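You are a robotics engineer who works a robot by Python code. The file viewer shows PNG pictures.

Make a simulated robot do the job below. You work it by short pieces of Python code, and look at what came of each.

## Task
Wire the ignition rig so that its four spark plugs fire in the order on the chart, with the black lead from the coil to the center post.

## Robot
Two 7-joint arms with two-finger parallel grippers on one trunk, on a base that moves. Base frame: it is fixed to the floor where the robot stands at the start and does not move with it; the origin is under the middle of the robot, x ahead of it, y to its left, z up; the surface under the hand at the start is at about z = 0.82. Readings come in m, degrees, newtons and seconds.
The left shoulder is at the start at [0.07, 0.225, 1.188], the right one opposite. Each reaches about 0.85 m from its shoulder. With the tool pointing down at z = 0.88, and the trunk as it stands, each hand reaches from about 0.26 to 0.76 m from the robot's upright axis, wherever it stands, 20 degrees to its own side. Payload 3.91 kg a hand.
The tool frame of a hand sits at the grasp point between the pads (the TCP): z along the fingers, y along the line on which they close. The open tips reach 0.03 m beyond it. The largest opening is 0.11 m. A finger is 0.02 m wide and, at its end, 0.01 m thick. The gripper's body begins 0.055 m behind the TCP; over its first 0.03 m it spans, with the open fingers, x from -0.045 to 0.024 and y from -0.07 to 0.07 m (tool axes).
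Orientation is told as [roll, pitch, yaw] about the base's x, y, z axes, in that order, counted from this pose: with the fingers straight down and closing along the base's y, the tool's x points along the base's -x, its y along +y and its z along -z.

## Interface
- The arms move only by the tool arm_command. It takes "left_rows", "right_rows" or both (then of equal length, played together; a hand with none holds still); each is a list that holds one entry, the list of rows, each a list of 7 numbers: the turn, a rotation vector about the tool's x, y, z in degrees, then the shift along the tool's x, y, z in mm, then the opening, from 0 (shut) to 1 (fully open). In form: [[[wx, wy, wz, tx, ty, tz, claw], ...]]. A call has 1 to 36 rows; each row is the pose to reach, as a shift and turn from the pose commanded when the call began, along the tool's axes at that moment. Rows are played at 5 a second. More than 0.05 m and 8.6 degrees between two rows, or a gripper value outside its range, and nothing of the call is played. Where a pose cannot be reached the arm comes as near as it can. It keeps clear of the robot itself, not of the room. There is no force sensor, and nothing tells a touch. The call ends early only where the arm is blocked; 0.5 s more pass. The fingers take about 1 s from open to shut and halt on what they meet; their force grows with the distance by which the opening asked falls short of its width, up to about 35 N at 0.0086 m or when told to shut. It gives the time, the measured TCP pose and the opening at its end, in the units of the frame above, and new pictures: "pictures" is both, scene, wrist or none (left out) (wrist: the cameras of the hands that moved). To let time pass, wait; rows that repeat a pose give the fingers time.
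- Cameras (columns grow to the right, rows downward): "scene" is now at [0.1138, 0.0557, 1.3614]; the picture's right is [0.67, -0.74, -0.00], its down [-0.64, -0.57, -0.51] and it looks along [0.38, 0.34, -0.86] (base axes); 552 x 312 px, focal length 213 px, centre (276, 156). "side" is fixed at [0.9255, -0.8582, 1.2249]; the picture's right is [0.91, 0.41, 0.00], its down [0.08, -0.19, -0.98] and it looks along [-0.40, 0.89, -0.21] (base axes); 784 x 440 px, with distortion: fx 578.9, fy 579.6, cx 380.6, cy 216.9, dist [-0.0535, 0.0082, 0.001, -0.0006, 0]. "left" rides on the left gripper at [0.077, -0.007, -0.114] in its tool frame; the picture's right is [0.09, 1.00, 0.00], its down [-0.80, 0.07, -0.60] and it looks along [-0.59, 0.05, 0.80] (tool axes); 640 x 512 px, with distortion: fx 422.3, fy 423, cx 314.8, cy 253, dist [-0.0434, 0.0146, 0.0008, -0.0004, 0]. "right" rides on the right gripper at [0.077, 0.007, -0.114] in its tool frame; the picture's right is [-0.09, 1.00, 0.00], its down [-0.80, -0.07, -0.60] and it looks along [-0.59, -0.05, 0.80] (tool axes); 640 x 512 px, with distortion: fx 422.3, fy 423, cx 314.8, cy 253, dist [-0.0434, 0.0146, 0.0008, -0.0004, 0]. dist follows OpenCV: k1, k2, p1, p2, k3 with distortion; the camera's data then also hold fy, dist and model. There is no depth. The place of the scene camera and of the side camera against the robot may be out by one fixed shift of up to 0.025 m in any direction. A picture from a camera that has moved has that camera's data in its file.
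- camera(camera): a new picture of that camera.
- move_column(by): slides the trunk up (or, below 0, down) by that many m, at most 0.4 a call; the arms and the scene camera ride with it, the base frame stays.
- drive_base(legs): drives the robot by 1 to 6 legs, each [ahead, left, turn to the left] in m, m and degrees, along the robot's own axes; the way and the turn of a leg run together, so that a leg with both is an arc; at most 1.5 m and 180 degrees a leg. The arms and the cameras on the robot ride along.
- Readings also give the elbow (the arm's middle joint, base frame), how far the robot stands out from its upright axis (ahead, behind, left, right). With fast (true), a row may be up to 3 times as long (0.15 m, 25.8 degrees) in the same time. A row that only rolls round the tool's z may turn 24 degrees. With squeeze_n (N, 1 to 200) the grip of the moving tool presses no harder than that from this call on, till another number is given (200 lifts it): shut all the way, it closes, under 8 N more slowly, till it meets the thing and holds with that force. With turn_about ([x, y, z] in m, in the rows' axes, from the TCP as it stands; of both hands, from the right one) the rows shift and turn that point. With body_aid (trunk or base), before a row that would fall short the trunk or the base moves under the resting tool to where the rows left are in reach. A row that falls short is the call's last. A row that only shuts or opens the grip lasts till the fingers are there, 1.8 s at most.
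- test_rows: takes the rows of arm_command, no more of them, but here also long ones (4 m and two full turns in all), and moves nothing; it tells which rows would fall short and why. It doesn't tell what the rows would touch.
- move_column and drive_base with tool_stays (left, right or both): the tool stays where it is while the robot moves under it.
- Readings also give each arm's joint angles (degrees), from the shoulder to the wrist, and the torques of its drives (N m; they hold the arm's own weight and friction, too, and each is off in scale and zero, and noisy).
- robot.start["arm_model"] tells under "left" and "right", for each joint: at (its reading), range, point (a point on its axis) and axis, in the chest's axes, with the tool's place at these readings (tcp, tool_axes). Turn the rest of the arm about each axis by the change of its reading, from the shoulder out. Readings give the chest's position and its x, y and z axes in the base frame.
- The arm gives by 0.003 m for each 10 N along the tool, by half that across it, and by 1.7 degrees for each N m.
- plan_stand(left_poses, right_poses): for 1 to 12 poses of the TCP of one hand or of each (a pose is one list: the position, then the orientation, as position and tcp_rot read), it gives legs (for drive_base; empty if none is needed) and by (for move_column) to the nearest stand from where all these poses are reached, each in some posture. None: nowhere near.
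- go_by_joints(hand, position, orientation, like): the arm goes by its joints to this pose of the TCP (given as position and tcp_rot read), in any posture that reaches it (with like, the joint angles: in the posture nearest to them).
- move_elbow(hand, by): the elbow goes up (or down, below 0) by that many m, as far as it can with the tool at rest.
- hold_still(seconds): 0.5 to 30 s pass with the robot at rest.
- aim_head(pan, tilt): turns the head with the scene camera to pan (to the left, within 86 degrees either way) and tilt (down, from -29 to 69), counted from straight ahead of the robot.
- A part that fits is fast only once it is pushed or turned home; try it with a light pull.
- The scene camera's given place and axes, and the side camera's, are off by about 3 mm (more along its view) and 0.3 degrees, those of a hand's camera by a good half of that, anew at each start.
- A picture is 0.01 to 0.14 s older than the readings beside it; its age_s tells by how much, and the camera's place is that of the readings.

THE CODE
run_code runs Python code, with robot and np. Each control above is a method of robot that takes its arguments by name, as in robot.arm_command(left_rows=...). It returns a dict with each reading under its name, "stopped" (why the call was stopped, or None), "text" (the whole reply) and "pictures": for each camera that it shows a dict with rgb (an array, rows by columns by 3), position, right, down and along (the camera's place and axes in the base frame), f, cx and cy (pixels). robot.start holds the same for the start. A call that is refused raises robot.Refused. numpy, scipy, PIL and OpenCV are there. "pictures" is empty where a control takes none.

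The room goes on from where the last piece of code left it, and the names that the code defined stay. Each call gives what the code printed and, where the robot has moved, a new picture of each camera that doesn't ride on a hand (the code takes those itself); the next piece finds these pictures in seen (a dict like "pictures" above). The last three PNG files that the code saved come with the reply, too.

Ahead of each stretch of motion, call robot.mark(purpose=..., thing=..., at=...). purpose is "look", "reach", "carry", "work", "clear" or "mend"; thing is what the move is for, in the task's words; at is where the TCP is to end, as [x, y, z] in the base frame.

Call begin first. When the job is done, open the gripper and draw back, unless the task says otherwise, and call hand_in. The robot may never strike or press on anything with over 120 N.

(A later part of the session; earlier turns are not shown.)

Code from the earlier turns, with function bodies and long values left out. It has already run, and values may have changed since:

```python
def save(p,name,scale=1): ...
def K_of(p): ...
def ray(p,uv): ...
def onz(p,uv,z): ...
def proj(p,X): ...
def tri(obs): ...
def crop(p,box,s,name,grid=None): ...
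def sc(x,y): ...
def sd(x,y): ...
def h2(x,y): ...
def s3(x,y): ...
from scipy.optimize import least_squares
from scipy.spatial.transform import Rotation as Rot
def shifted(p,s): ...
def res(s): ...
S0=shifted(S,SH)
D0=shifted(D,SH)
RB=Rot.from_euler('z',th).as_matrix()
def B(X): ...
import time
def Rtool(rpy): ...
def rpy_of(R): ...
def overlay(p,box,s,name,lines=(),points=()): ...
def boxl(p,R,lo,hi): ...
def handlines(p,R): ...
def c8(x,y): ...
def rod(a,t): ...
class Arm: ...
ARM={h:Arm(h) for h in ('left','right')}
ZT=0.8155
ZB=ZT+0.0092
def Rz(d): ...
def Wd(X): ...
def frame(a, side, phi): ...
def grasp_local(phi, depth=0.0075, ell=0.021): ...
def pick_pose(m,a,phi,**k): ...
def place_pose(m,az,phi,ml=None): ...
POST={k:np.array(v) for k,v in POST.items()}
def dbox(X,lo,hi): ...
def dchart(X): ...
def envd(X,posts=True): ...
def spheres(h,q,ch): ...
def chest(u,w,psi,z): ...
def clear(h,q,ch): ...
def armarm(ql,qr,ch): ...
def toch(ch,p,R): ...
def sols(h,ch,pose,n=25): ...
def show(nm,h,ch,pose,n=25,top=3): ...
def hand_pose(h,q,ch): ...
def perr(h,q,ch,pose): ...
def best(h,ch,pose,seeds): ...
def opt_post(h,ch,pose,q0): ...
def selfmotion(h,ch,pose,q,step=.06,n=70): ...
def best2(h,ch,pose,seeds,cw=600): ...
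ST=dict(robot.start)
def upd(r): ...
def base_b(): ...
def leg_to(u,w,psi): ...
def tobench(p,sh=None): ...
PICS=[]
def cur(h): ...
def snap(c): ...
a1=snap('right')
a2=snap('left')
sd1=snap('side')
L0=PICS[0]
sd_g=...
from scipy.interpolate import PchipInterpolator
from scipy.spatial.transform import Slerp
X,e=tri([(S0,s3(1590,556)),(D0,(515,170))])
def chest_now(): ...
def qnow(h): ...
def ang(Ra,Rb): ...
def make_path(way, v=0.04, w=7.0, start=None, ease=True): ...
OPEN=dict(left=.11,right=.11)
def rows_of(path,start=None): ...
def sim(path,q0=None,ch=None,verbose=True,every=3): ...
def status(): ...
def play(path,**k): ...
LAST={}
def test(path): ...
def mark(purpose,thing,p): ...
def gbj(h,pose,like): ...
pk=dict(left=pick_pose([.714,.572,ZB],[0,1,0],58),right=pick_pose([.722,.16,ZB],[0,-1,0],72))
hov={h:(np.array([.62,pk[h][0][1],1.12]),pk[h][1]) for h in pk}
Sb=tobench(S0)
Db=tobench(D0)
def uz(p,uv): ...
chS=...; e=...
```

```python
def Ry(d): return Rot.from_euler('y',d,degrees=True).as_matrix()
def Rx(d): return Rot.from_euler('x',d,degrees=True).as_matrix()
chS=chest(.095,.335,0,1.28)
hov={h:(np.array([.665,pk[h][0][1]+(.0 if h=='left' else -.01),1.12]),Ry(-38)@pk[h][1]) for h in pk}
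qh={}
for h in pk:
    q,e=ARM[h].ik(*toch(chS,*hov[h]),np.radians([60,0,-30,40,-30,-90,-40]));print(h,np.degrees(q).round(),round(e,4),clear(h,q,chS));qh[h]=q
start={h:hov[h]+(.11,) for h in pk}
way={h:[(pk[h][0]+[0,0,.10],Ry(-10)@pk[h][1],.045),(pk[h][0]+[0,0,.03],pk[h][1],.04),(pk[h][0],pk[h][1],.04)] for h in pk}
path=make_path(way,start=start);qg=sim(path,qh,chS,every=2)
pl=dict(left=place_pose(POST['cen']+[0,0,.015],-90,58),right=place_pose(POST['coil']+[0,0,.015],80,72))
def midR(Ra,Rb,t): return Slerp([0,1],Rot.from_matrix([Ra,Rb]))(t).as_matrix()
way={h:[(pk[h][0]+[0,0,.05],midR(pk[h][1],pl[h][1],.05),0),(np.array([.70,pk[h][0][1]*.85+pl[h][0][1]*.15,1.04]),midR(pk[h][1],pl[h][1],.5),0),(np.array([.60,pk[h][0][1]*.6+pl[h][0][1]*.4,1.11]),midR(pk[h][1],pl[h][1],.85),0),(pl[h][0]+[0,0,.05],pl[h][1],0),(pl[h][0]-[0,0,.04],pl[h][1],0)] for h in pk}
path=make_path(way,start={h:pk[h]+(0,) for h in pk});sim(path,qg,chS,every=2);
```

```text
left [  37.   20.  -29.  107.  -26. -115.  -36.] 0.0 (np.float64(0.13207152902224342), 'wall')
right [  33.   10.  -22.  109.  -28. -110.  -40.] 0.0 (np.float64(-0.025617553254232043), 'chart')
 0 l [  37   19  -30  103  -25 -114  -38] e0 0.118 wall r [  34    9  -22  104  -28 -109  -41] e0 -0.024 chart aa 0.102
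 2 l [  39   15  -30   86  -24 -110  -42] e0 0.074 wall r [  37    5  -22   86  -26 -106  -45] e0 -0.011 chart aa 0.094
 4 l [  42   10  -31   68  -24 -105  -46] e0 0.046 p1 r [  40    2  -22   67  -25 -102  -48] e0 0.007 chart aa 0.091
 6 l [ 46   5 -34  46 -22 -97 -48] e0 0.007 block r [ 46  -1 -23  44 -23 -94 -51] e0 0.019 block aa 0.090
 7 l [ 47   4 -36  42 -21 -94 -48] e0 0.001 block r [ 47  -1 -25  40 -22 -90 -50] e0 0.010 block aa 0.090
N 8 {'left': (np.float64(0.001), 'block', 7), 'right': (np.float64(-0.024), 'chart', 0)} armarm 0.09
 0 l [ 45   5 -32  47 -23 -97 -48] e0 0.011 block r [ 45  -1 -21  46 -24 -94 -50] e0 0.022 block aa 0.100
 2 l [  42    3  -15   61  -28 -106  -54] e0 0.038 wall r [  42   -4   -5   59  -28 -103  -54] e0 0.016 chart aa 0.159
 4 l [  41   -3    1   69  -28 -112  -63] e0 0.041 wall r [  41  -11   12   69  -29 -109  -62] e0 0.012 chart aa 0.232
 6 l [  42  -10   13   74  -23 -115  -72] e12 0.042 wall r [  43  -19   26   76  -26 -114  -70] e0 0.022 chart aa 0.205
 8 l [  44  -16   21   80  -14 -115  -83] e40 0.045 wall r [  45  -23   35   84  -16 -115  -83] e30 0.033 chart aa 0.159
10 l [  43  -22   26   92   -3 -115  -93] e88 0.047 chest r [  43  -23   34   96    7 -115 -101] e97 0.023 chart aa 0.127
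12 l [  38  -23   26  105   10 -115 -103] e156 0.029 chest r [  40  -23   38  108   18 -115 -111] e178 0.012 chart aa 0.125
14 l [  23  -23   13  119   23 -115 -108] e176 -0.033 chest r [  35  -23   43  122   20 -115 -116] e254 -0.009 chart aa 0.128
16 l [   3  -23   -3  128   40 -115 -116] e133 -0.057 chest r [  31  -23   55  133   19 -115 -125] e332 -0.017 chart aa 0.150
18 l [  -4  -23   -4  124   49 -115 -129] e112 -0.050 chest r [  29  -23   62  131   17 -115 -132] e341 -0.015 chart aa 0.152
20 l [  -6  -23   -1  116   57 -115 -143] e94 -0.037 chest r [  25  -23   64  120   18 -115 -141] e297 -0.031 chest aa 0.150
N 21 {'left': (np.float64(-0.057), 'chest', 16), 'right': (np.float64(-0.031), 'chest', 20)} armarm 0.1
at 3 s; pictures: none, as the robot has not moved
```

```python
for px in((143,420),(135,330),(128,235)):
    o,v=ray(sd1,px);print([ (o+v*(w-o[1])/v[1]).round(3) for w in(.2,.32)])
o,v=ray(sd1,(192,130));print('chest front',[(o+v*(w-o[1])/v[1]).round(3) for w in(.15,.37)]);o,v=ray(sd1,(150,190));print('chest bottom',(o+v*(.13-o[1])/v[1]).round(3))
def score(h,q):
    m=ARM[h].margin(q);d=np.degrees(q)
    return min(m.min(),88-abs(d[5]))
def best3(h,ch,pose,seeds):
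    res=[];allq=[]
    for s in seeds:
        q,e=ARM[h].ik(*toch(ch,*pose),np.radians(s),it=40)
        if e>1e-3 or any(np.abs(q-o).max()<.15 for o in allq): continue
        allq+=selfmotion(h,ch,pose,q,.1,30)
    return max(allq,key=lambda q:score(h,q)) if allq else None
sd_g=[[60,5,-70,40,-65,-50,-10],[70,10,-110,50,-60,10,40],[55,5,-40,40,-40,-80,-30]]
for phi in ((58,72),(64,66),(66,80)):
 pk_=dict(left=pick_pose([.714,.572,ZB],[0,1,0],phi[0]),right=pick_pose([.722,.16,ZB],[0,-1,0],phi[1]))
 for U,Z in((.10,1.30),(.12,1.33),(.14,1.33),(.14,1.37),(.14,1.40)):
  ch=chest(U,.335,0,Z);qq={}
  for h in pk_:
    q=best3(h,ch,pk_[h],sd_g);qq[h]=q
    if q is not None: print(phi,U,Z,h,np.degrees(q).round(),round(score(h,q)))
  if all(q is not None for q in qq.values()): print('   aa',round(armarm(qq['left'],qq['right'],ch),3))
```

```text
[array([-0.153,  0.2  ,  0.382]), array([-0.217,  0.32 ,  0.306])]
[array([-0.149,  0.2  ,  0.638]), array([-0.212,  0.32 ,  0.586])]
[array([-0.143,  0.2  ,  0.889]), array([-0.206,  0.32 ,  0.858])]
chest front [array([0.056, 0.15 , 1.148]), array([-0.029,  0.37 ,  1.134])]
chest bottom [-0.044  0.13   1.013]
(58, 72) 0.1 1.3 left [ 61.  -1. -49.  16. -54. -75. -14.] 13
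(58, 72) 0.1 1.3 right [ 59.  -3. -36.  19. -51. -74. -20.] 14
   aa 0.106
(58, 72) 0.12 1.33 left [ 58.  -1. -54.  17. -56. -71.  -9.] 15
(58, 72) 0.12 1.33 right [ 55.  -1. -40.  22. -53. -71. -16.] 17
   aa 0.109
(58, 72) 0.14 1.33 left [ 56.   2. -56.  24. -68. -71.   4.] 16
(58, 72) 0.14 1.33 right [ 54.   1. -45.  27. -65. -68.  -2.] 19
   aa 0.116
(58, 72) 0.14 1.37 left [ 52.   1. -54.  20. -49. -71. -13.] 17
(58, 72) 0.14 1.37 right [ 51.  -1. -44.  22. -48. -67. -17.] 20
   aa 0.108
(58, 72) 0.14 1.4 left [ 43.  -7. -37.  18.  25. -72. -83.] 16
(58, 72) 0.14 1.4 right [ 47.  -3. -37.  21. -25. -70. -39.] 18
   aa 0.089
(64, 66) 0.1 1.3 left [ 61.   2. -47.  19. -61. -71. -10.] 17
(64, 66) 0.1 1.3 right [ 59.  -6. -39.  16. -43. -78. -25.] 10
   aa 0.103
(64, 66) 0.12 1.33 left [ 56.   4. -50.  23. -61. -69.  -7.] 19
(64, 66) 0.12 1.33 right [ 57.  -5. -44.  16. -47. -73. -19.] 14
   aa 0.106
(64, 66) 0.14 1.33 left [ 53.   7. -49.  31. -69. -71.   3.] 15
(64, 66) 0.14 1.33 right [ 57.  -3. -49.  20. -62. -70.  -2.] 18
   aa 0.114
(64, 66) 0.14 1.37 left [ 52.   4. -53.  24. -55. -66.  -8.] 22
(64, 66) 0.14 1.37 right [ 51.  -4. -45.  20. -39. -73. -23.] 15
   aa 0.104
(64, 66) 0.14 1.4 left [ 48.   2. -48.  22. -36. -69. -26.] 19
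(64, 66) 0.14 1.4 right [ 46.  -8. -37.  17.  -0. -72. -59.] 15
   aa 0.09
(66, 80) 0.1 1.3 left [ 59.   3. -45.  21. -61. -71. -11.] 17
(66, 80) 0.1 1.3 right [ 58.   1. -31.  22. -57. -70. -18.] 18
   aa 0.161
(66, 80) 0.12 1.33 left [ 56.   4. -50.  24. -63. -67.  -6.] 21
(66, 80) 0.12 1.33 right [ 54.   2. -37.  25. -59. -65. -14.] 23
   aa 0.164
(66, 80) 0.14 1.33 left [ 51.   8. -45.  34. -69. -72.   1.] 15
(66, 80) 0.14 1.33 right [  76.    1. -125.   36.  -64.   11.   43.] 20
   aa 0.156
(66, 80) 0.14 1.37 left [ 52.   5. -53.  25. -57. -64.  -7.] 23
(66, 80) 0.14 1.37 right [ 50.   3. -41.  26. -54. -62. -15.] 24
   aa 0.163
(66, 80) 0.14 1.4 left [ 49.   3. -48.  22. -40. -67. -24.] 20
(66, 80) 0.14 1.4 right [ 45.   1. -32.  26. -35. -66. -35.] 22
   aa 0.152
at 3 s; pictures: none, as the robot has not moved
```

```python
def ik2(s,p,R,q,it=60,center=0.05):
    q=np.array(q,float);lim=s.rng.copy();lim[5]=np.radians([-92,92]);mid=lim.mean(1);half=(lim[:,1]-lim[:,0])/2
    for k in range(it):
        pp,RR,P,A=s.fk(q);e=np.r_[p-pp,0.25*Rot.from_matrix(R@RR.T).as_rotvec()]
        J=np.vstack([np.cross(A,pp-P).T,0.25*A.T]);Ji=J.T@np.linalg.inv(J@J.T+1e-4*np.eye(6))
        g=-((q-mid)/half)**5/half*(center if k<it-3 else 0)*2
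        dq=Ji@e+(np.eye(7)-Ji@J)@g;n=np.abs(dq).max()
        if n>.3:dq*=.3/n
        q=np.clip(q+dq,s.rng[:,0],s.rng[:,1])
        if n<1e-4: break
    pp,RR,P,A=s.fk(q)
    return q,np.linalg.norm(np.r_[p-pp,0.25*Rot.from_matrix(R@RR.T).as_rotvec()])
Arm.ik=ik2
PHI=dict(left=64,right=76)
pk=dict(left=pick_pose([.714,.572,ZB],[0,1,0],64,ell=.023),right=pick_pose([.722,.16,ZB],[0,-1,0],76))
chS=chest(.14,.335,0,1.37)
hov=dict(left=(np.array([.67,.53,1.10]),Ry(-25)@Rx(-22)@pk['left'][1]),right=(np.array([.67,.19,1.10]),Ry(-25)@Rx(10)@pk['right'][1]))
qh={}
for h in pk:
    q,e=ARM[h].ik(*toch(chS,*hov[h]),np.radians([75,25,-110,75,-60,-5,30]));print(h,np.degrees(q).round(),round(e,4),clear(h,q,chS));qh[h]=q
start={h:hov[h]+(.11,) for h in pk}
way={h:[(pk[h][0]+[0,0,.09],midR(hov[h][1],pk[h][1],.7),.045),(pk[h][0]+[0,0,.02],pk[h][1],.04),(pk[h][0],pk[h][1],.04)] for h in pk}
path=make_path(way,start=start);qg=sim(path,qh,chS,every=1)
pl=dict(left=place_pose(POST['cen']+[0,0,.015],-90,64),right=place_pose(POST['coil']+[0,0,.015],80,76))
def carry_black(pk,pl):
    return {h:[(pk[h][0]+[0,0,.04],midR(pk[h][1],pl[h][1],.08),0),(np.array([.715,pk[h][0][1]*.75+pl[h][0][1]*.25,.99]),midR(pk[h][1],pl[h][1],.55),0),(np.array([.66,pk[h][0][1]*.55+pl[h][0][1]*.45,1.11]),midR(pk[h][1],pl[h][1],.85),0),(np.array([.53,pk[h][0][1]*.25+pl[h][0][1]*.75,1.12]),pl[h][1],0),(pl[h][0]+[0,0,.03],pl[h][1],0),(pl[h][0]-[0,0,.04],pl[h][1],0)] for h in pk}
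path=make_path(carry_black(pk,pl),start={h:pk[h]+(0,) for h in pk});sim(path,qg,chS,every=2);
```

```text
left [ 101.   45. -110.  108.  -68.  -20.   62.] 0.0 (np.float64(0.1151020801164098), 'wall')
right [ 104.   34. -112.  106.  -69.  -18.   71.] 0.0 (np.float64(0.11510207576985867), 'wall')
 0 l [ 100   41 -111  103  -68  -19   61] e0 0.101 wall r [ 102   31 -114  100  -67  -16   68] e0 0.100 wall aa 0.194
 1 l [  96   34 -114   92  -68  -16   58] e0 0.079 wall r [  97   26 -116   89  -65  -12   63] e0 0.074 wall aa 0.181
 2 l [  91   26 -116   80  -68  -14   55] e0 0.061 wall r [  92   20 -117   77  -65   -8   59] e0 0.055 wall aa 0.167
 3 l [  86   18 -119   66  -69  -10   52] e0 0.049 wall r [  86   14 -119   64  -65   -4   54] e0 0.041 wall aa 0.144
 4 l [  79    9 -121   49  -70   -7   47] e0 0.043 wall r [  80    6 -120   48  -65    1   48] e0 0.035 wall aa 0.112
 5 l [  66  -10 -136   12  -71   10   36] e0 0.011 block r [  69   -9 -130   18  -66   14   39] e0 0.021 block aa 0.060
 6 l [  65  -13 -147   14  -62   29   50] e73 -0.011 block r [  67  -12 -147   16  -57   29   50] e13 0.009 block aa 0.030
N 7 {'left': (np.float64(-0.011), 'block', 6), 'right': (np.float64(0.009), 'block', 6)} armarm 0.03
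 0 l [  71   -2 -126   27  -69    3   38] e0 0.016 block r [  73   -2 -125   30  -63   11   42] e0 0.024 block aa 0.102
 2 l [  80   16 -115   52  -67    3   40] e0 0.037 wall r [  79   17 -112   54  -60    8   43] e0 0.031 wall aa 0.229
 4 l [  81   26 -109   60  -63    9   37] e0 0.036 wall r [  79   30 -105   64  -54   13   40] e0 0.035 wall aa 0.277
 6 l [  81   32 -103   65  -59   17   35] e0 0.036 wall r [ 76  39 -99  70 -49  21  38] e0 0.041 wall aa 0.303
 8 l [ 82  42 -96  75 -57  26  37] e0 0.048 wall r [ 74  50 -91  80 -46  29  40] e0 0.057 wall aa 0.330
10 l [ 79  53 -88  89 -52  32  43] e0 0.085 wall r [ 68  63 -82  93 -38  36  46] e0 0.095 wall aa 0.350
12 l [ 70  62 -83 106 -41  30  49] e0 0.143 stand r [ 57  76 -78 106 -25  40  50] e0 0.163 wall aa 0.346
14 l [ 60  70 -82 121 -30  25  52] e0 0.145 p1 r [ 47  88 -80 118  -9  44  50] e0 0.153 chart aa 0.328
16 l [ 51  66 -87 123 -23  15  44] e0 0.099 chest r [ 38  89 -87 117  -3  45  40] e0 0.075 chart aa 0.301
18 l [ 43  59 -90 112 -18  16  35] e0 0.070 BL r [ 32  78 -90 104   1  47  34] e0 0.047 chart aa 0.298
19 l [ 42  57 -91 109 -17  17  33] e0 0.055 BL r [ 31  75 -90 101   2  47  33] e0 0.053 chart aa 0.298
N 20 {'left': (np.float64(0.016), 'block', 0), 'right': (np.float64(0.024), 'block', 0)} armarm 0.102
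at 3 s; pictures: none, as the robot has not moved
```

```python
for U,Z in((.145,1.30),(.145,1.33),(.145,1.35)):
  ch=chest(U,.335,0,Z)
  for h,pose in (('left',pick_pose([.714,.572,ZB],[0,1,0],64,ell=.023)),('left',pick_pose([.714,.572,ZB],[0,1,0],69,ell=.023)),('right',pick_pose([.722,.16,ZB],[0,-1,0],78))):
    qs=[]
    for s in ([75,5,-122,45,-70,0,45],[55,5,-50,30,-60,-66,-5]):
        q,e=ARM[h].ik(*toch(ch,*pose),np.radians(s),it=10,center=0)
        if e<1e-3: qs+=selfmotion(h,ch,pose,q,.08,40)
    print(U,Z,h)
    for j3 in(-135,-120,-100,-80,-60,-50):
        if qs:
            x=min(qs,key=lambda x:abs(np.degrees(x[2])-j3))
            if abs(np.degrees(x[2])-j3)<6: print('    ',np.degrees(x).round())
```

```text
0.145 1.3 left
     [  81.    0. -134.   43.  -72.    7.   49.]
     [  76.    3. -119.   39.  -78.   -6.   41.]
     [  71.    5. -100.   35.  -82.  -23.   34.]
     [ 56.   7. -51.  34. -83. -70.  15.]
0.145 1.3 left
     [  84.    4. -134.   49.  -67.    9.   51.]
     [  79.    8. -119.   45.  -74.   -3.   43.]
     [  72.   10. -101.   41.  -80.  -19.   35.]
     [ 65.  11. -79.  38. -83. -39.  26.]
0.145 1.3 right
     [  85.    1. -135.   48.  -61.   17.   54.]
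     [  80.    4. -121.   44.  -69.    6.   45.]
     [  73.    6. -100.   38.  -76.  -12.   34.]
     [ 67.   7. -81.  35. -80. -29.  26.]
     [ 60.   7. -59.  34. -81. -48.  18.]
     [ 57.   6. -50.  34. -80. -57.  14.]
0.145 1.33 left
     [  75.   -3. -135.   34.  -70.    8.   46.]
     [  72.   -1. -120.   29.  -75.   -5.   38.]
     [ 67.   1. -99.  25. -77. -24.  28.]
     [ 63.   4. -80.  26. -77. -43.  20.]
     [ 57.   6. -59.  29. -75. -62.  11.]
     [ 53.   7. -50.  32. -72. -71.   5.]
0.145 1.33 left
     [  78.    2. -134.   42.  -66.    9.   48.]
     [  74.    5. -119.   37.  -72.   -3.   39.]
     [ 68.   7. -99.  33. -76. -20.  30.]
     [ 63.   8. -80.  32. -77. -38.  22.]
     [ 56.   9. -60.  33. -76. -56.  12.]
     [ 53.  10. -50.  35. -74. -65.   7.]
0.145 1.33 right
     [  79.   -1. -135.   40.  -60.   17.   51.]
     [  75.    1. -120.   35.  -67.    6.   41.]
     [  69.    2. -100.   30.  -73.  -12.   30.]
     [ 64.   4. -80.  28. -75. -30.  20.]
     [ 58.   5. -59.  29. -73. -49.  11.]
     [ 55.   5. -50.  31. -72. -57.   6.]
0.145 1.35 left
     [  70.   -6. -136.   24.  -69.    9.   42.]
     [  67.   -6. -119.   17.  -73.   -5.   32.]
     [  65.   -3. -100.   15.  -73.  -23.   23.]
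     [ 62.   1. -80.  19. -72. -42.  15.]
     [ 55.   5. -60.  26. -68. -62.   5.]
     [ 51.   6. -50.  30. -64. -70.  -1.]
0.145 1.35 left
     [  74.   -0. -135.   35.  -65.   10.   46.]
     [  70.    2. -120.   30.  -70.   -3.   37.]
     [  66.    4. -100.   26.  -73.  -20.   26.]
     [ 62.   6. -81.  26. -73. -37.  18.]
     [ 56.   8. -60.  30. -70. -56.   7.]
     [ 52.   9. -51.  33. -67. -64.   1.]
0.145 1.35 right
     [  75.   -3. -134.   33.  -60.   17.   48.]
     [  71.   -3. -120.   27.  -66.    6.   38.]
     [  67.   -2. -101.   21.  -70.  -10.   26.]
     [ 63.   0. -80.  21. -70. -29.  15.]
     [ 58.   3. -61.  24. -68. -47.   6.]
     [ 54.   4. -50.  28. -66. -57.   0.]
at 3 s; pictures: none, as the robot has not moved
```

```python
PHI=dict(left=66,right=78)
pk=dict(left=pick_pose([.714,.572,ZB],[0,1,0],66,ell=.023),right=pick_pose([.722,.16,ZB],[0,-1,0],78))
chS=chest(.145,.335,0,1.33)
hov=dict(left=(np.array([.66,.53,1.115]),Ry(-30)@Rx(-20)@pk['left'][1]),right=(np.array([.66,.19,1.115]),Ry(-30)@Rx(8)@pk['right'][1]))
mark('reach','black lead',(pk['left'][0]+pk['right'][0])/2)
upd(robot.move_column(by=float(1.33-chest_now()[0][2])));status()
u0,w0,p0=base_b();chN=chest(u0,w0,p0,1.33)
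for h in ('right','left'):
    pr_,Rr2=toch(chS,*hov[h]);q,e=ARM[h].ik(pr_,Rr2,np.radians([95,35,-110,100,-65,-15,60]));print(h,np.degrees(q).round(),e)
    pose=(chN[0]+chN[1]@pr_,chN[1]@Rr2)
    mark('reach','black lead',pose[0])
    gbj(h,pose,np.degrees(q))
b1=snap('left');b2=snap('right');save(b1,'a.png',2);save(b2,'b.png',2)
```

```text
t 5.0 stopped None base [-0.157  0.26  -0.726] chest z 1.33
left [0.185  0.6638 1.3407] open 0.1099 q [13.3, 145.1, 1.3, 110.9, -83.9, 56.4, 107.8] elbow [-0.12  0.66  1.57]
right [0.22   0.261  1.2213] open 0.1099 q [135.7, 14.1, -106.7, 111.0, -68.7, 39.4, -172.1] elbow [ 0.12 -0.02  1.54]
right [ 116.   35. -117.  115.  -69.  -15.   78.] 6.635008051285826e-08
t 11.2 stopped None base [-0.157  0.26  -0.726] chest z 1.33
left [0.1849 0.6634 1.3409] open 0.1099 q [13.4, 145.1, 1.2, 110.8, -83.9, 56.4, 107.7] elbow [-0.12  0.66  1.57]
right [0.3576 0.1089 1.1157] open 0.1099 q [117.3, 36.6, -117.1, 117.3, -69.3, -15.5, 79.1] elbow [ 0.14 -0.13  1.44]
left [ 113.   47. -114.  117.  -70.  -18.   69.] 8.308216896163839e-08
t 15.7 stopped None base [-0.157  0.26  -0.726] chest z 1.331
left [0.3609 0.4496 1.1147] open 0.1099 q [110.0, 48.0, -109.0, 118.7, -73.1, -19.8, 69.6] elbow [0.12 0.69 1.4 ]
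right [0.3557 0.1077 1.1152] open 0.1099 q [117.2, 36.7, -117.1, 117.5, -69.3, -15.8, 79.2] elbow [ 0.14 -0.13  1.44]
at 16 s; pictures: scene, side, a.png, b.png
```

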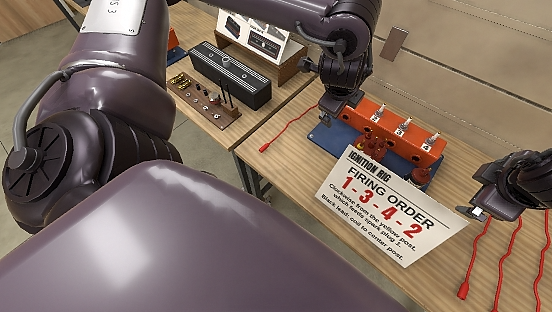

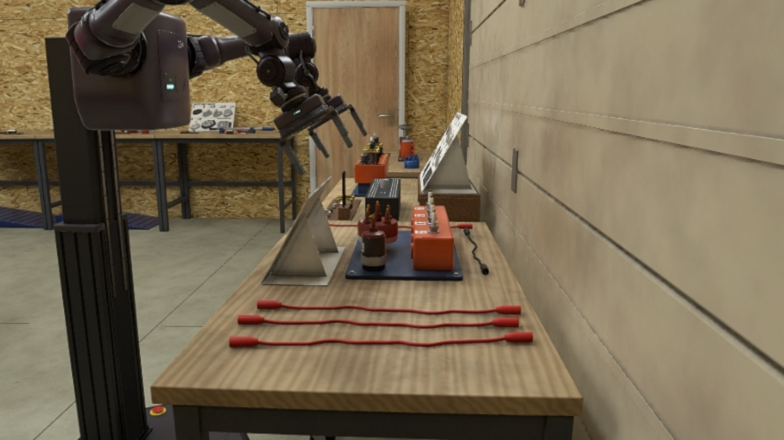

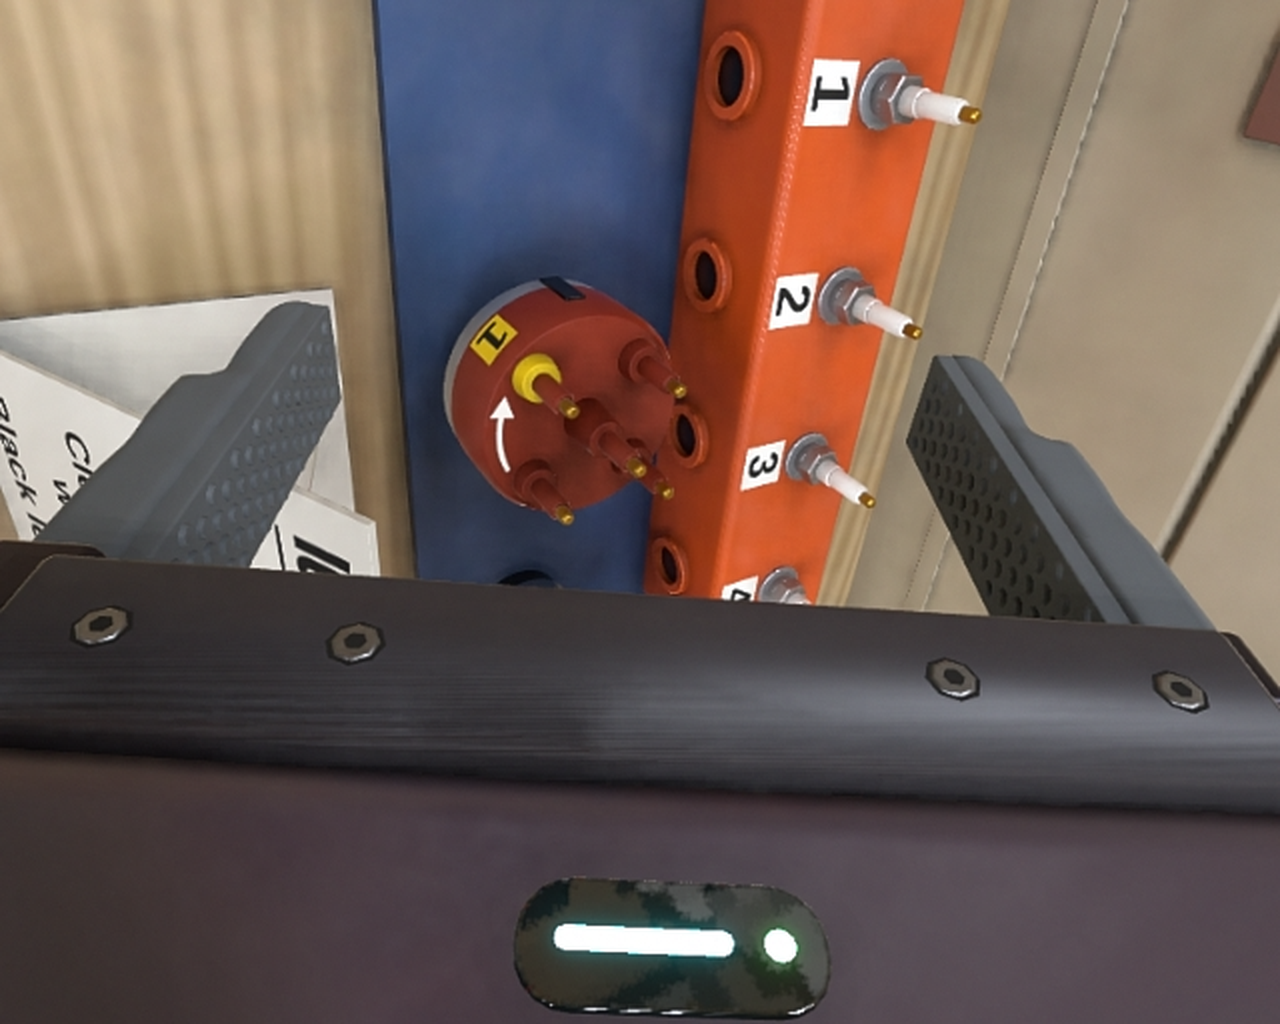

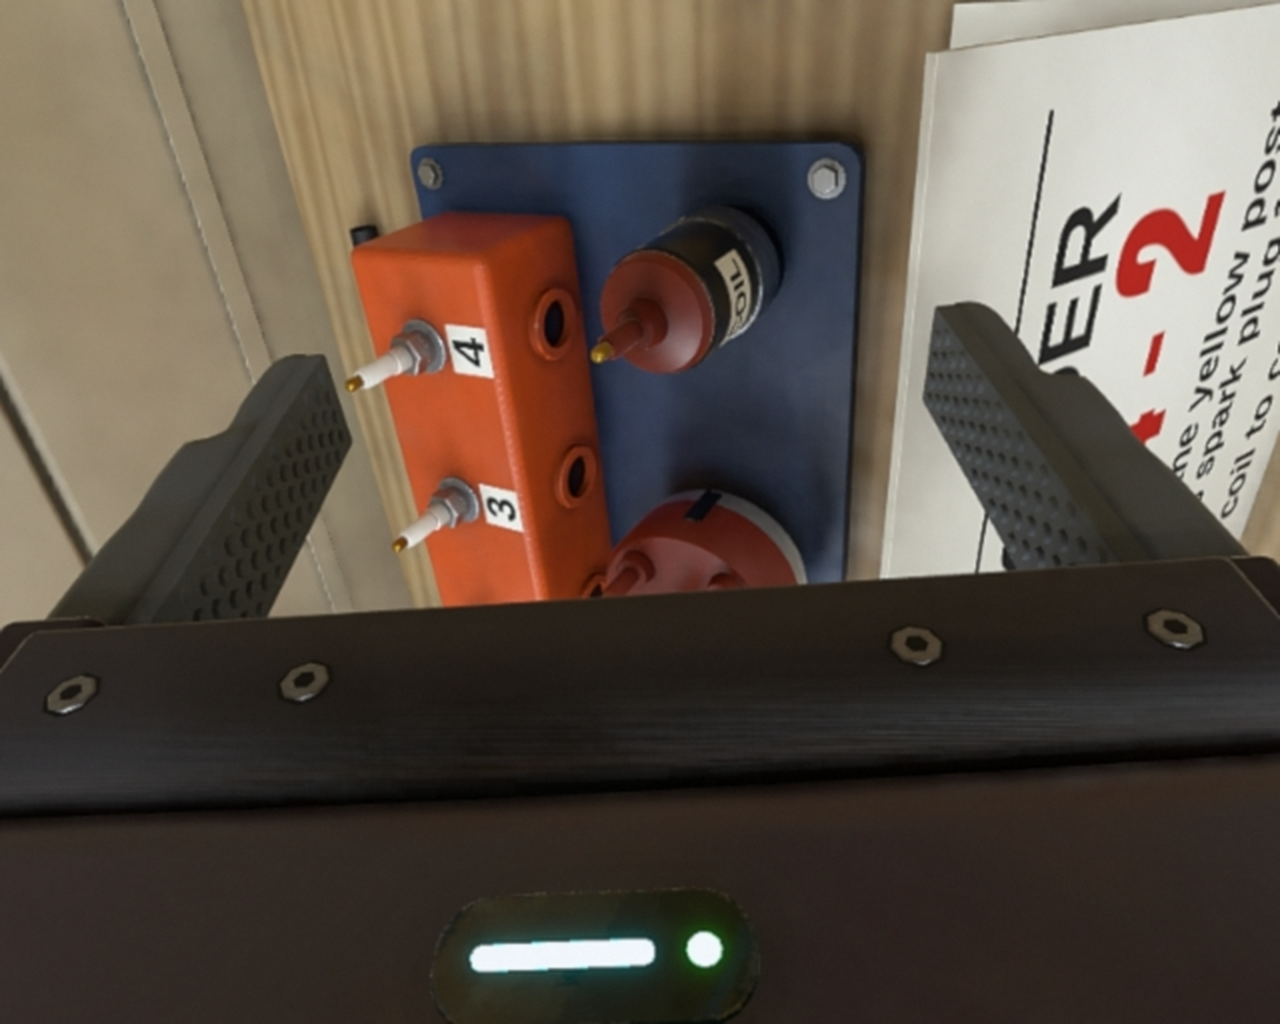

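```python
def carry_black(pk,pl):
    return {h:[(pk[h][0]+[0,0,.04],midR(pk[h][1],pl[h][1],.08),0),(np.array([.715,pk[h][0][1]*.75+pl[h][0][1]*.25,.99]),midR(pk[h][1],pl[h][1],.55),0),(np.array([.66,pk[h][0][1]*.55+pl[h][0][1]*.45,1.11]),midR(pk[h][1],pl[h][1],.85),0),(np.array([.53,pk[h][0][1]*.25+pl[h][0][1]*.75,1.12]),pl[h][1],0),(pl[h][0]+[0,0,.03],pl[h][1],0),(pl[h][0]-[0,0,.04],pl[h][1],0)] for h in pk}
pl=dict(left=place_pose(POST['cen']+[0,0,.015],-90,66),right=place_pose(POST['coil']+[0,0,.015],90,78))
start={h:hov[h]+(.11,) for h in pk}
way={h:[(pk[h][0]+[0,0,.09],midR(hov[h][1],pk[h][1],.7),.045),(pk[h][0]+[0,0,.02],pk[h][1],.04),(pk[h][0],pk[h][1],.04)]+carry_black(pk,pl)[h] for h in pk}
path=make_path(way,start=start);sim(path,None,chS,every=2)
t0=time.time();print(robot.test_rows(**rows_of(path,start))['text'],time.time()-t0)
```

```text
0 l [ 108   45 -112  112  -71  -19   66] e0 0.118 wall r [ 114   33 -118  110  -67  -14   76] e0 0.116 wall aa 0.195
 2 l [ 101   33 -117   93  -69  -14   61] e0 0.074 wall r [ 104   25 -121   91  -64   -8   66] e0 0.068 wall aa 0.177
 4 l [  91   20 -121   72  -70   -8   55] e0 0.049 wall r [  93   15 -122   71  -64   -1   58] e0 0.041 wall aa 0.145
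 6 l [  77    2 -126   39  -72    1   44] e0 0.007 block r [  79    1 -126   41  -66   10   46] e0 0.017 block aa 0.091
 8 l [  84   16 -118   57  -70    2   44] e0 0.037 wall r [  84   15 -117   56  -63   10   45] e0 0.029 wall aa 0.193
10 l [  87   26 -112   66  -66    8   42] e0 0.037 wall r [  85   27 -110   65  -59   16   42] e0 0.030 wall aa 0.272
12 l [  87   33 -107   70  -61   16   39] e0 0.036 wall r [  83   36 -104   69  -55   24   38] e0 0.033 wall aa 0.298
14 l [  86   40 -101   74  -58   25   39] e0 0.038 wall r [ 82  44 -99  73 -52  34  36] e0 0.039 wall aa 0.325
16 l [ 86  51 -93  87 -55  32  44] e0 0.066 wall r [ 80  56 -90  84 -49  43  40] e0 0.067 wall aa 0.348
18 l [ 79  60 -86 101 -46  35  51] e0 0.113 wall r [ 72  67 -83  95 -40  49  44] e0 0.114 wall aa 0.357
20 l [ 70  71 -83 119 -33  30  57] e0 0.142 p1 r [ 60  82 -80 112 -26  52  48] e0 0.179 coilb aa 0.347
22 l [ 62  72 -85 129 -25  21  55] e0 0.114 chest r [ 52  90 -83 119 -18  54  44] e0 0.127 chart aa 0.323
24 l [ 52  66 -91 125 -19  15  44] e0 0.078 chart r [ 44  85 -89 112 -15  54  33] e0 0.065 chart aa 0.308
26 l [ 46  61 -93 116 -16  17  37] e0 0.055 BL r [ 40  77 -90 102 -13  55  28] e0 0.059 table aa 0.308
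N 27 {'left': (np.float64(0.007), 'block', 6), 'right': (np.float64(0.017), 'block', 6)} armarm 0.091
every row is in reach 0.5127410888671875
at 16 s; pictures: scene, side
```

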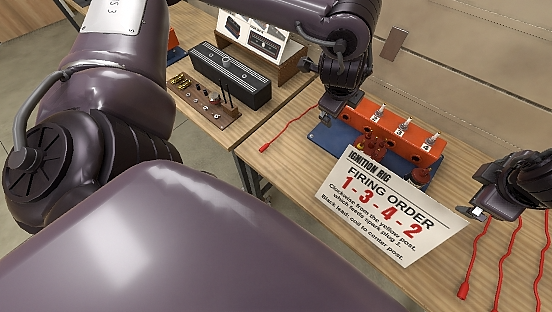

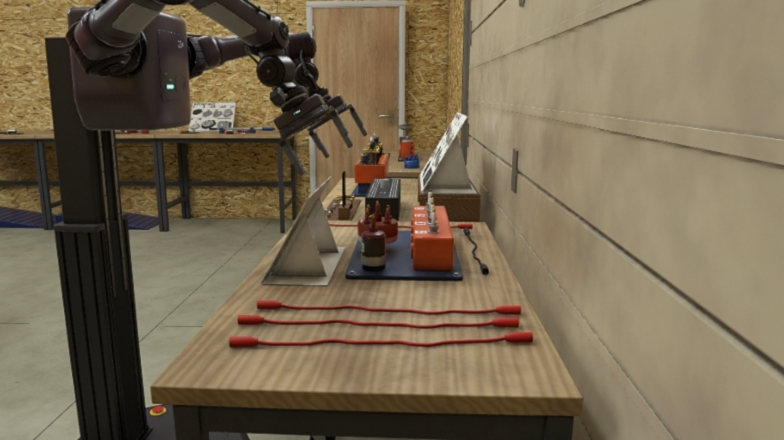

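```python
mark('reach','black lead',(hov['left'][0]+hov['right'][0])/2)
r=upd(robot.drive_base(legs=[leg_to(.14,.33,0)]));status()
r=upd(robot.aim_head(pan=0,tilt=56))
c1=snap('left');c2=snap('right');save(c1,'a.png',2);save(c2,'b.png',2)
```

```text
t 18.5 stopped None base [0.141 0.332 0.374] chest z 1.331
left [0.6535 0.5291 1.1158] open 0.1099 q [110.1, 48.1, -109.0, 118.8, -73.1, -19.8, 69.6] elbow [0.41 0.77 1.4 ]
right [0.6537 0.1882 1.1156] open 0.1099 q [117.2, 36.8, -117.0, 117.7, -69.4, -15.8, 79.3] elbow [ 0.44 -0.05  1.44]
at 20 s; pictures: scene, side, a.png, b.png
```

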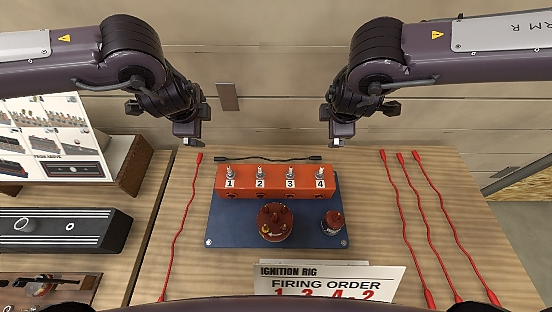

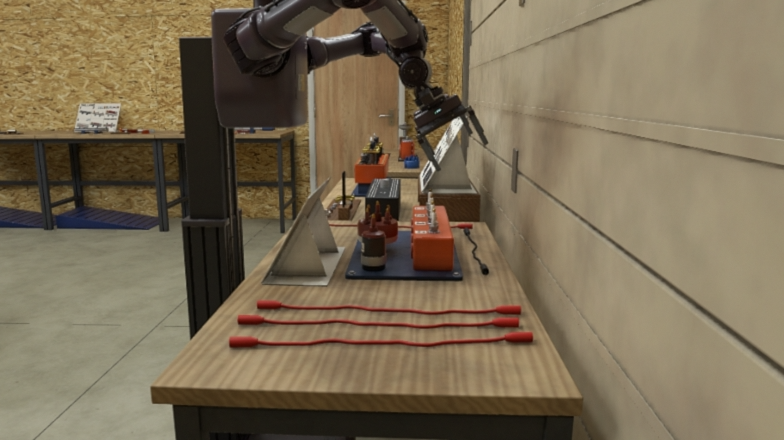

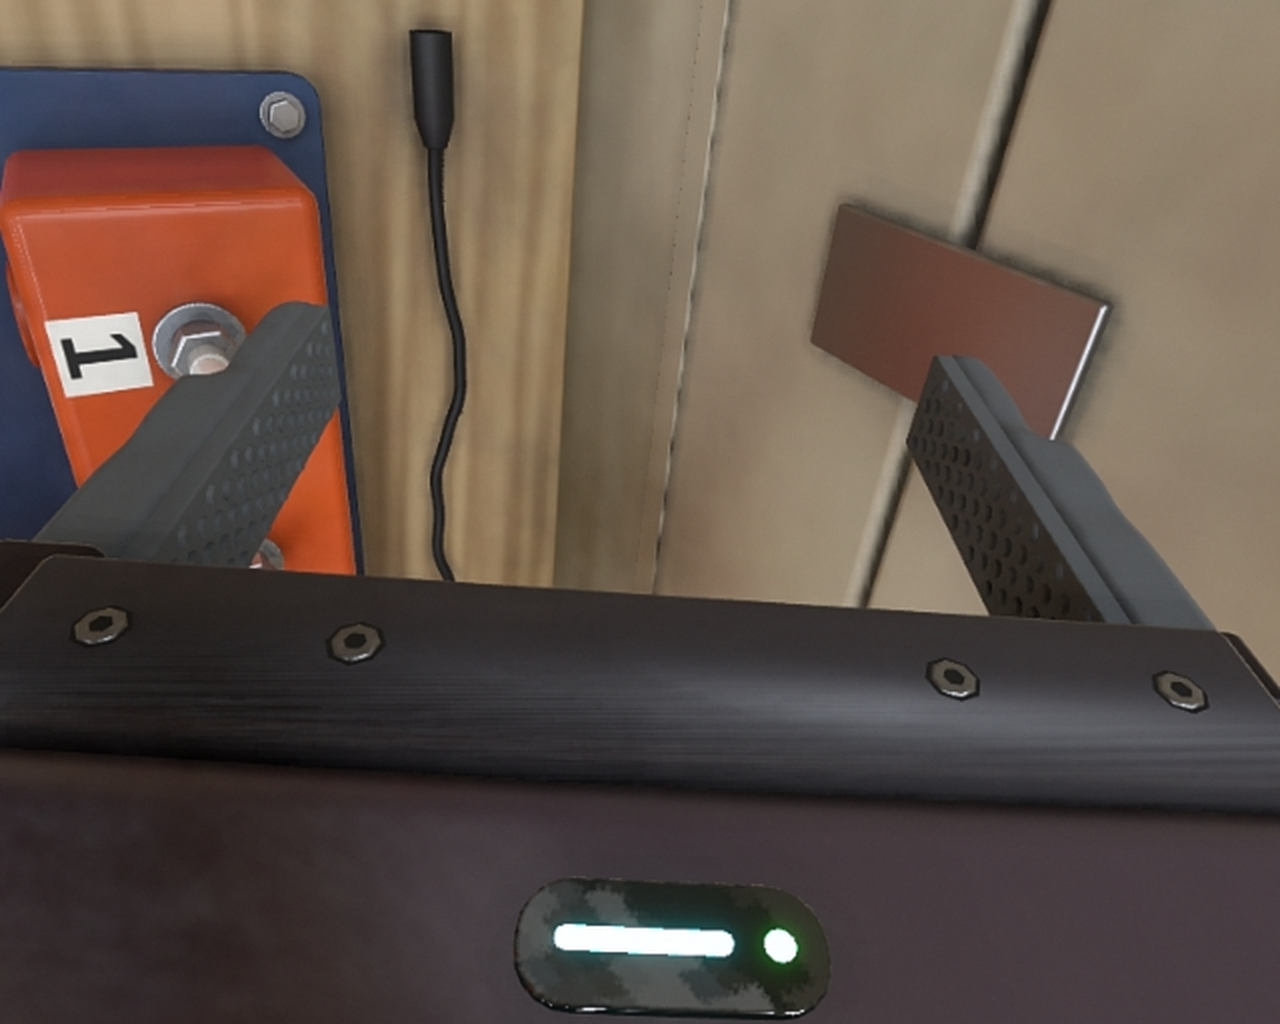

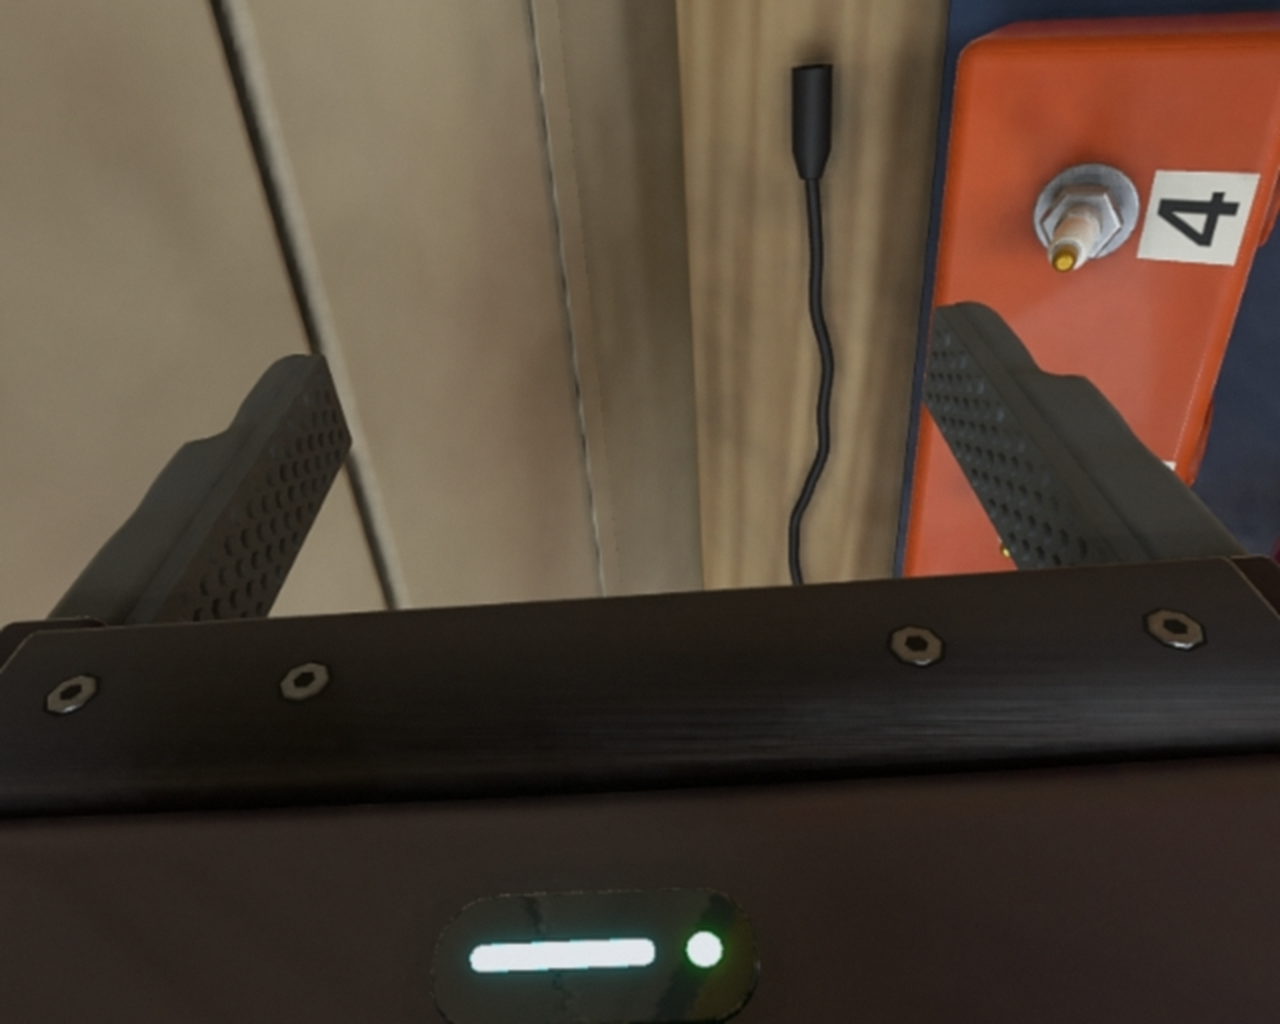

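```python
L0,R0p=PICS[0],PICS[1]
OBS={}
def add(p,d,f=h2):
    for k,uv in d.items(): OBS.setdefault(k,{})[p['id']]=np.array(f(*uv))
add(L0,dict(p1=(1185,332),p3=(772,428),p4=(586,471),coil=(419,212),cen=(824,91),BR=(765,167),BL=(890,132),FR=(740,33),boltFR=(361,71),kRm=(599,509),kRt=(661,496),kLm=(1207,362),kLt=(1129,379)))
add(R0p,dict(n3m=(230,35),n3t=(312,141)))
add(a2,dict(boltFL=(410,437),r4m=(574,166),r4t=(568,250)))
add(b1,dict(p1=(976,116),p2=(917,333),p3=(870,503),FL=(573,411),cen=(640,469),BL=(681,392),BR=(669,494),FR=(568,519)))
add(b2,dict(p4=(351,386),p3=(398,547),coil=(597,356),boltFR=(825,178),boltBR=(428,173),kRm=(362,228)))
add(c1,dict(kLm=(431,33),kLt=(435,149),boltBL=(283,116)))
add(c2,dict(kRm=(812,67),kRt=(812,178),p4=(1063,260),p3=(1003,550)))
MOUNT=dict(left=np.zeros(6),right=np.zeros(6))
def adj(p,m=None,v=None):
    m=MOUNT[p['cam']] if m is None else m
    q=dict(p);Rt=p['tcp'][1];Rm=Rot.from_rotvec(Rt@m[3:]).as_matrix();pos=p['position']+Rt@m[:3]
    if v is not None: Rm=Rot.from_rotvec(v[3:]).as_matrix()@Rm;pos=pos+v[:3]
    q['position']=pos
    for k in('right','down','along'): q[k]=Rm@p[k]
    return q
CAMT={}
for h,p in(('left',L0),('right',R0p)):
    ms=[x for x in PICS if x['cam']==h]
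    q=dict(p);q['position']=np.mean([x['tcp'][1].T@(x['position']-x['tcp'][0]) for x in ms],0)
    for k in('right','down','along'): q[k]=np.mean([x['tcp'][1].T@x[k] for x in ms],0)
    q['tcp']=(np.zeros(3),np.eye(3));CAMT[h]=q;print(h,[ (x['tcp'][1].T@(x['position']-x['tcp'][0])) for x in ms],q['along'])
PADS=dict(left=[((.01,-.055,.03),(329,306)),((-.01,-.055,.03),(340,398)),((.01,.055,.03),(941,357)),((-.01,.055,.03),(907,441))],
          right=[((.01,-.055,.03),(324,356)),((-.01,-.055,.03),(352,440)),((.01,.055,.03),(936,307)),((-.01,.055,.03),(924,398))])
for h in PADS:
    for X,uv in PADS[h]: print(h,X,proj(CAMT[h],X),h2(*uv))
def bundle(pads=True,verbose=True):
    keys=[k for k,v in OBS.items() if len(v)>=2];ids=sorted({i for k in keys for i in OBS[k]})
    X0=np.array([tri([(PICS[i],uv) for i,uv in OBS[k].items()])[0] for k in keys])
    def unp(x): return dict(left=x[:6],right=x[6:12]),{i:x[12+6*j:18+6*j] for j,i in enumerate(ids)},x[12+6*len(ids):].reshape(-1,3)
    def f(x):
        M,V,X=unp(x);out=[x[:12]/np.tile([.002]*3+[.0035]*3,2),x[12:12+6*len(ids)]/np.tile([.0008]*3+[.0017]*3,len(ids))]
        for i in ids:
            q=adj(PICS[i],M[PICS[i]['cam']],V[i]);js=[j for j,k in enumerate(keys) if i in OBS[k]]
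            out.append((np.atleast_2d(proj(q,X[js]))-np.array([OBS[keys[j]][i] for j in js])).ravel()/.8)
        if pads:
            for h in PADS: out.append((proj(adj(CAMT[h],M[h]),[a for a,_ in PADS[h]])-np.array([h2(*b) for _,b in PADS[h]])).ravel()/2)
        return np.concatenate(out)
    s=least_squares(f,np.r_[np.zeros(12+6*len(ids)),X0.ravel()],x_scale=.001);M,V,X=unp(s.x)
    if verbose:
        print('rms',np.sqrt(np.mean(s.fun**2)),{h:(M[h][:3]*1000).round(1).tolist()+np.degrees(M[h][3:]).round(2).tolist() for h in M})
        for k,x in zip(keys,X): print(k,x,len(OBS[k]))
    return M,V,dict(zip(keys,X))
bundle(False);M,V,XB=bundle(True)
```

```text
left [array([ 0.0777, -0.0064, -0.1149]), array([ 0.0775, -0.0068, -0.1141]), array([ 0.0752, -0.007 , -0.1143]), array([ 0.0758, -0.0083, -0.1131])] [-0.5923  0.0519  0.804 ]
right [array([ 0.0761,  0.0066, -0.1144]), array([ 0.0771,  0.0071, -0.1164]), array([ 0.0751,  0.0058, -0.1145]), array([ 0.0779,  0.007 , -0.1147])] [-0.5924 -0.0522  0.804 ]
left (0.01, -0.055, 0.03) [167.9458 154.8339] (164.0, 152.5)
left (-0.01, -0.055, 0.03) [173.7558 202.6378] (169.5, 198.5)
left (0.01, 0.055, 0.03) [463.1407 178.9049] (470.0, 178.0)
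left (-0.01, 0.055, 0.03) [448.8079 223.485 ] (453.0, 220.0)
right (0.01, -0.055, 0.03) [168.3297 177.7061] (161.5, 177.5)
right (-0.01, -0.055, 0.03) [182.5271 222.1889] (175.5, 219.5)
right (0.01, 0.055, 0.03) [462.1342 153.6317] (467.5, 153.0)
right (-0.01, 0.055, 0.03) [456.3635 201.2712] (461.5, 198.5)
rms 0.325200022567425 {'left': [-1.0, -0.6, -1.8, 0.06, -0.05, 0.15], 'right': [0.0, 2.0, 0.7, -0.07, 0.03, -0.03]}
p1 [0.6057 0.4765 0.9669] 2
p3 [0.6071 0.2875 0.9654] 4
p4 [0.606  0.1924 0.9654] 3
coil [0.4658 0.1636 0.959 ] 2
cen [0.4662 0.3347 0.9558] 2
BR [0.4923 0.308  0.9429] 2
BL [0.4919 0.3608 0.9432] 2
FR [0.4394 0.308  0.9429] 2
boltFR [0.4185 0.1231 0.8323] 2
kRm [0.7264 0.1582 0.8285] 3
kRt [0.7245 0.2038 0.8309] 2
kLm [0.7166 0.5682 0.8327] 2
kLt [0.7185 0.5219 0.8286] 2
rms 0.5929922797199831 {'left': [-2.2, 0.1, 2.6, -0.0, -0.13, 0.11], 'right': [-2.7, 0.0, 3.8, -0.06, 0.06, -0.1]}
p1 [0.6072 0.4761 0.9657] 2
p3 [0.609  0.2884 0.9643] 4
p4 [0.6081 0.194  0.9641] 3
coil [0.4684 0.1652 0.958 ] 2
cen [0.4687 0.335  0.9546] 2
BR [0.4946 0.3085 0.9419] 2
BL [0.4943 0.3609 0.9421] 2
FR [0.4421 0.3085 0.9417] 2
boltFR [0.4218 0.1248 0.8309] 2
kRm [0.728  0.1598 0.828 ] 3
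kRt [0.726  0.2051 0.8307] 2
kLm [0.7181 0.5673 0.8329] 2
kLt [0.7201 0.5214 0.8286] 2
at 20 s; pictures: none, as the robot has not moved
```

```python
MOUNT,V,XB=bundle(False,False)
for p,uvs in((c1,[(318,205),(357,570)]),(c2,[(957,65),(905,575)])): print([onz(adj(p),h2(*uv),.907) for uv in uvs])
ZB=.829;ZT=ZB-.0092
def boot(p,m,t,z=None,f=h2):
    z=z or ZB;M_=onz(adj(p),f(*m),z);T_=onz(adj(p),f(*t),z);a=M_-T_;print('boot',M_,T_,'len',np.linalg.norm(a).round(4),'dir',np.degrees(np.arctan2(a[1],a[0])).round(1));return M_,a/np.linalg.norm(a)
mL,aL=boot(c1,(431,33),(435,149));mR,aR=boot(c2,(812,67),(812,178))
aL=np.array([-.04,1,0]);aL/=np.linalg.norm(aL)
pk=dict(left=pick_pose(mL,aL,66,ell=.023),right=pick_pose(mR,aR,78))
way={h:[(pk[h][0]+[-.012,0,.15],midR(cur(h)[1],pk[h][1],.62),.06),(pk[h][0]+[0,0,.07],pk[h][1],.042)] for h in pk}
path=make_path(way);sim(path);test(path)
mark('reach','black lead',(pk['left'][0]+pk['right'][0])/2)
play(path)
d1=snap('left');d2=snap('right');save(d1,'a.png',2);save(d2,'b.png',2)
```

```text
[array([0.6496, 0.5195, 0.907 ]), array([0.6503, 0.3632, 0.907 ])]
[array([0.6511, 0.15  , 0.907 ]), array([0.6499, 0.3513, 0.907 ])]
boot [0.7178 0.5679 0.829 ] [0.7183 0.522  0.829 ] len 0.0459 dir 90.6
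boot [0.7268 0.1576 0.829 ] [0.7256 0.2034 0.829 ] len 0.0458 dir -88.4
 0 l [ 109   44 -112  112  -72  -17   67] e0 0.120 wall r [ 115   34 -118  111  -68  -13   75] e0 0.117 wall aa 0.194
 3 l [  97   19 -122   75  -74   -3   59] e0 0.050 wall r [  99   17 -123   76  -66    3   59] e0 0.044 wall aa 0.133
 5 l [  87    4 -128   48  -76    7   49] e0 0.031 wall r [  89    7 -126   54  -68   12   50] e0 0.025 wall aa 0.085
N 6 {'left': (np.float64(0.031), 'wall', 5), 'right': (np.float64(0.025), 'wall', 5)} armarm 0.085
every row is in reach
left err mm [ 0.7 -3.  -0.3] deg 0.32
right err mm [-0.8 -0.2 -0.8] deg 0.2
t 21.7 stopped None base [0.141 0.332 0.374] chest z 1.331
left [0.7198 0.5322 0.9227] open 0.0423 q [85.9, 4.5, -125.3, 49.3, -77.7, 3.4, 49.6] elbow [0.51 0.57 1.3 ]
right [0.7253 0.1835 0.9221] open 0.0416 q [89.7, 7.9, -126.7, 57.2, -67.3, 11.0, 51.2] elbow [0.51 0.09 1.32]
at 22 s; pictures: scene, side, a.png, b.png
```

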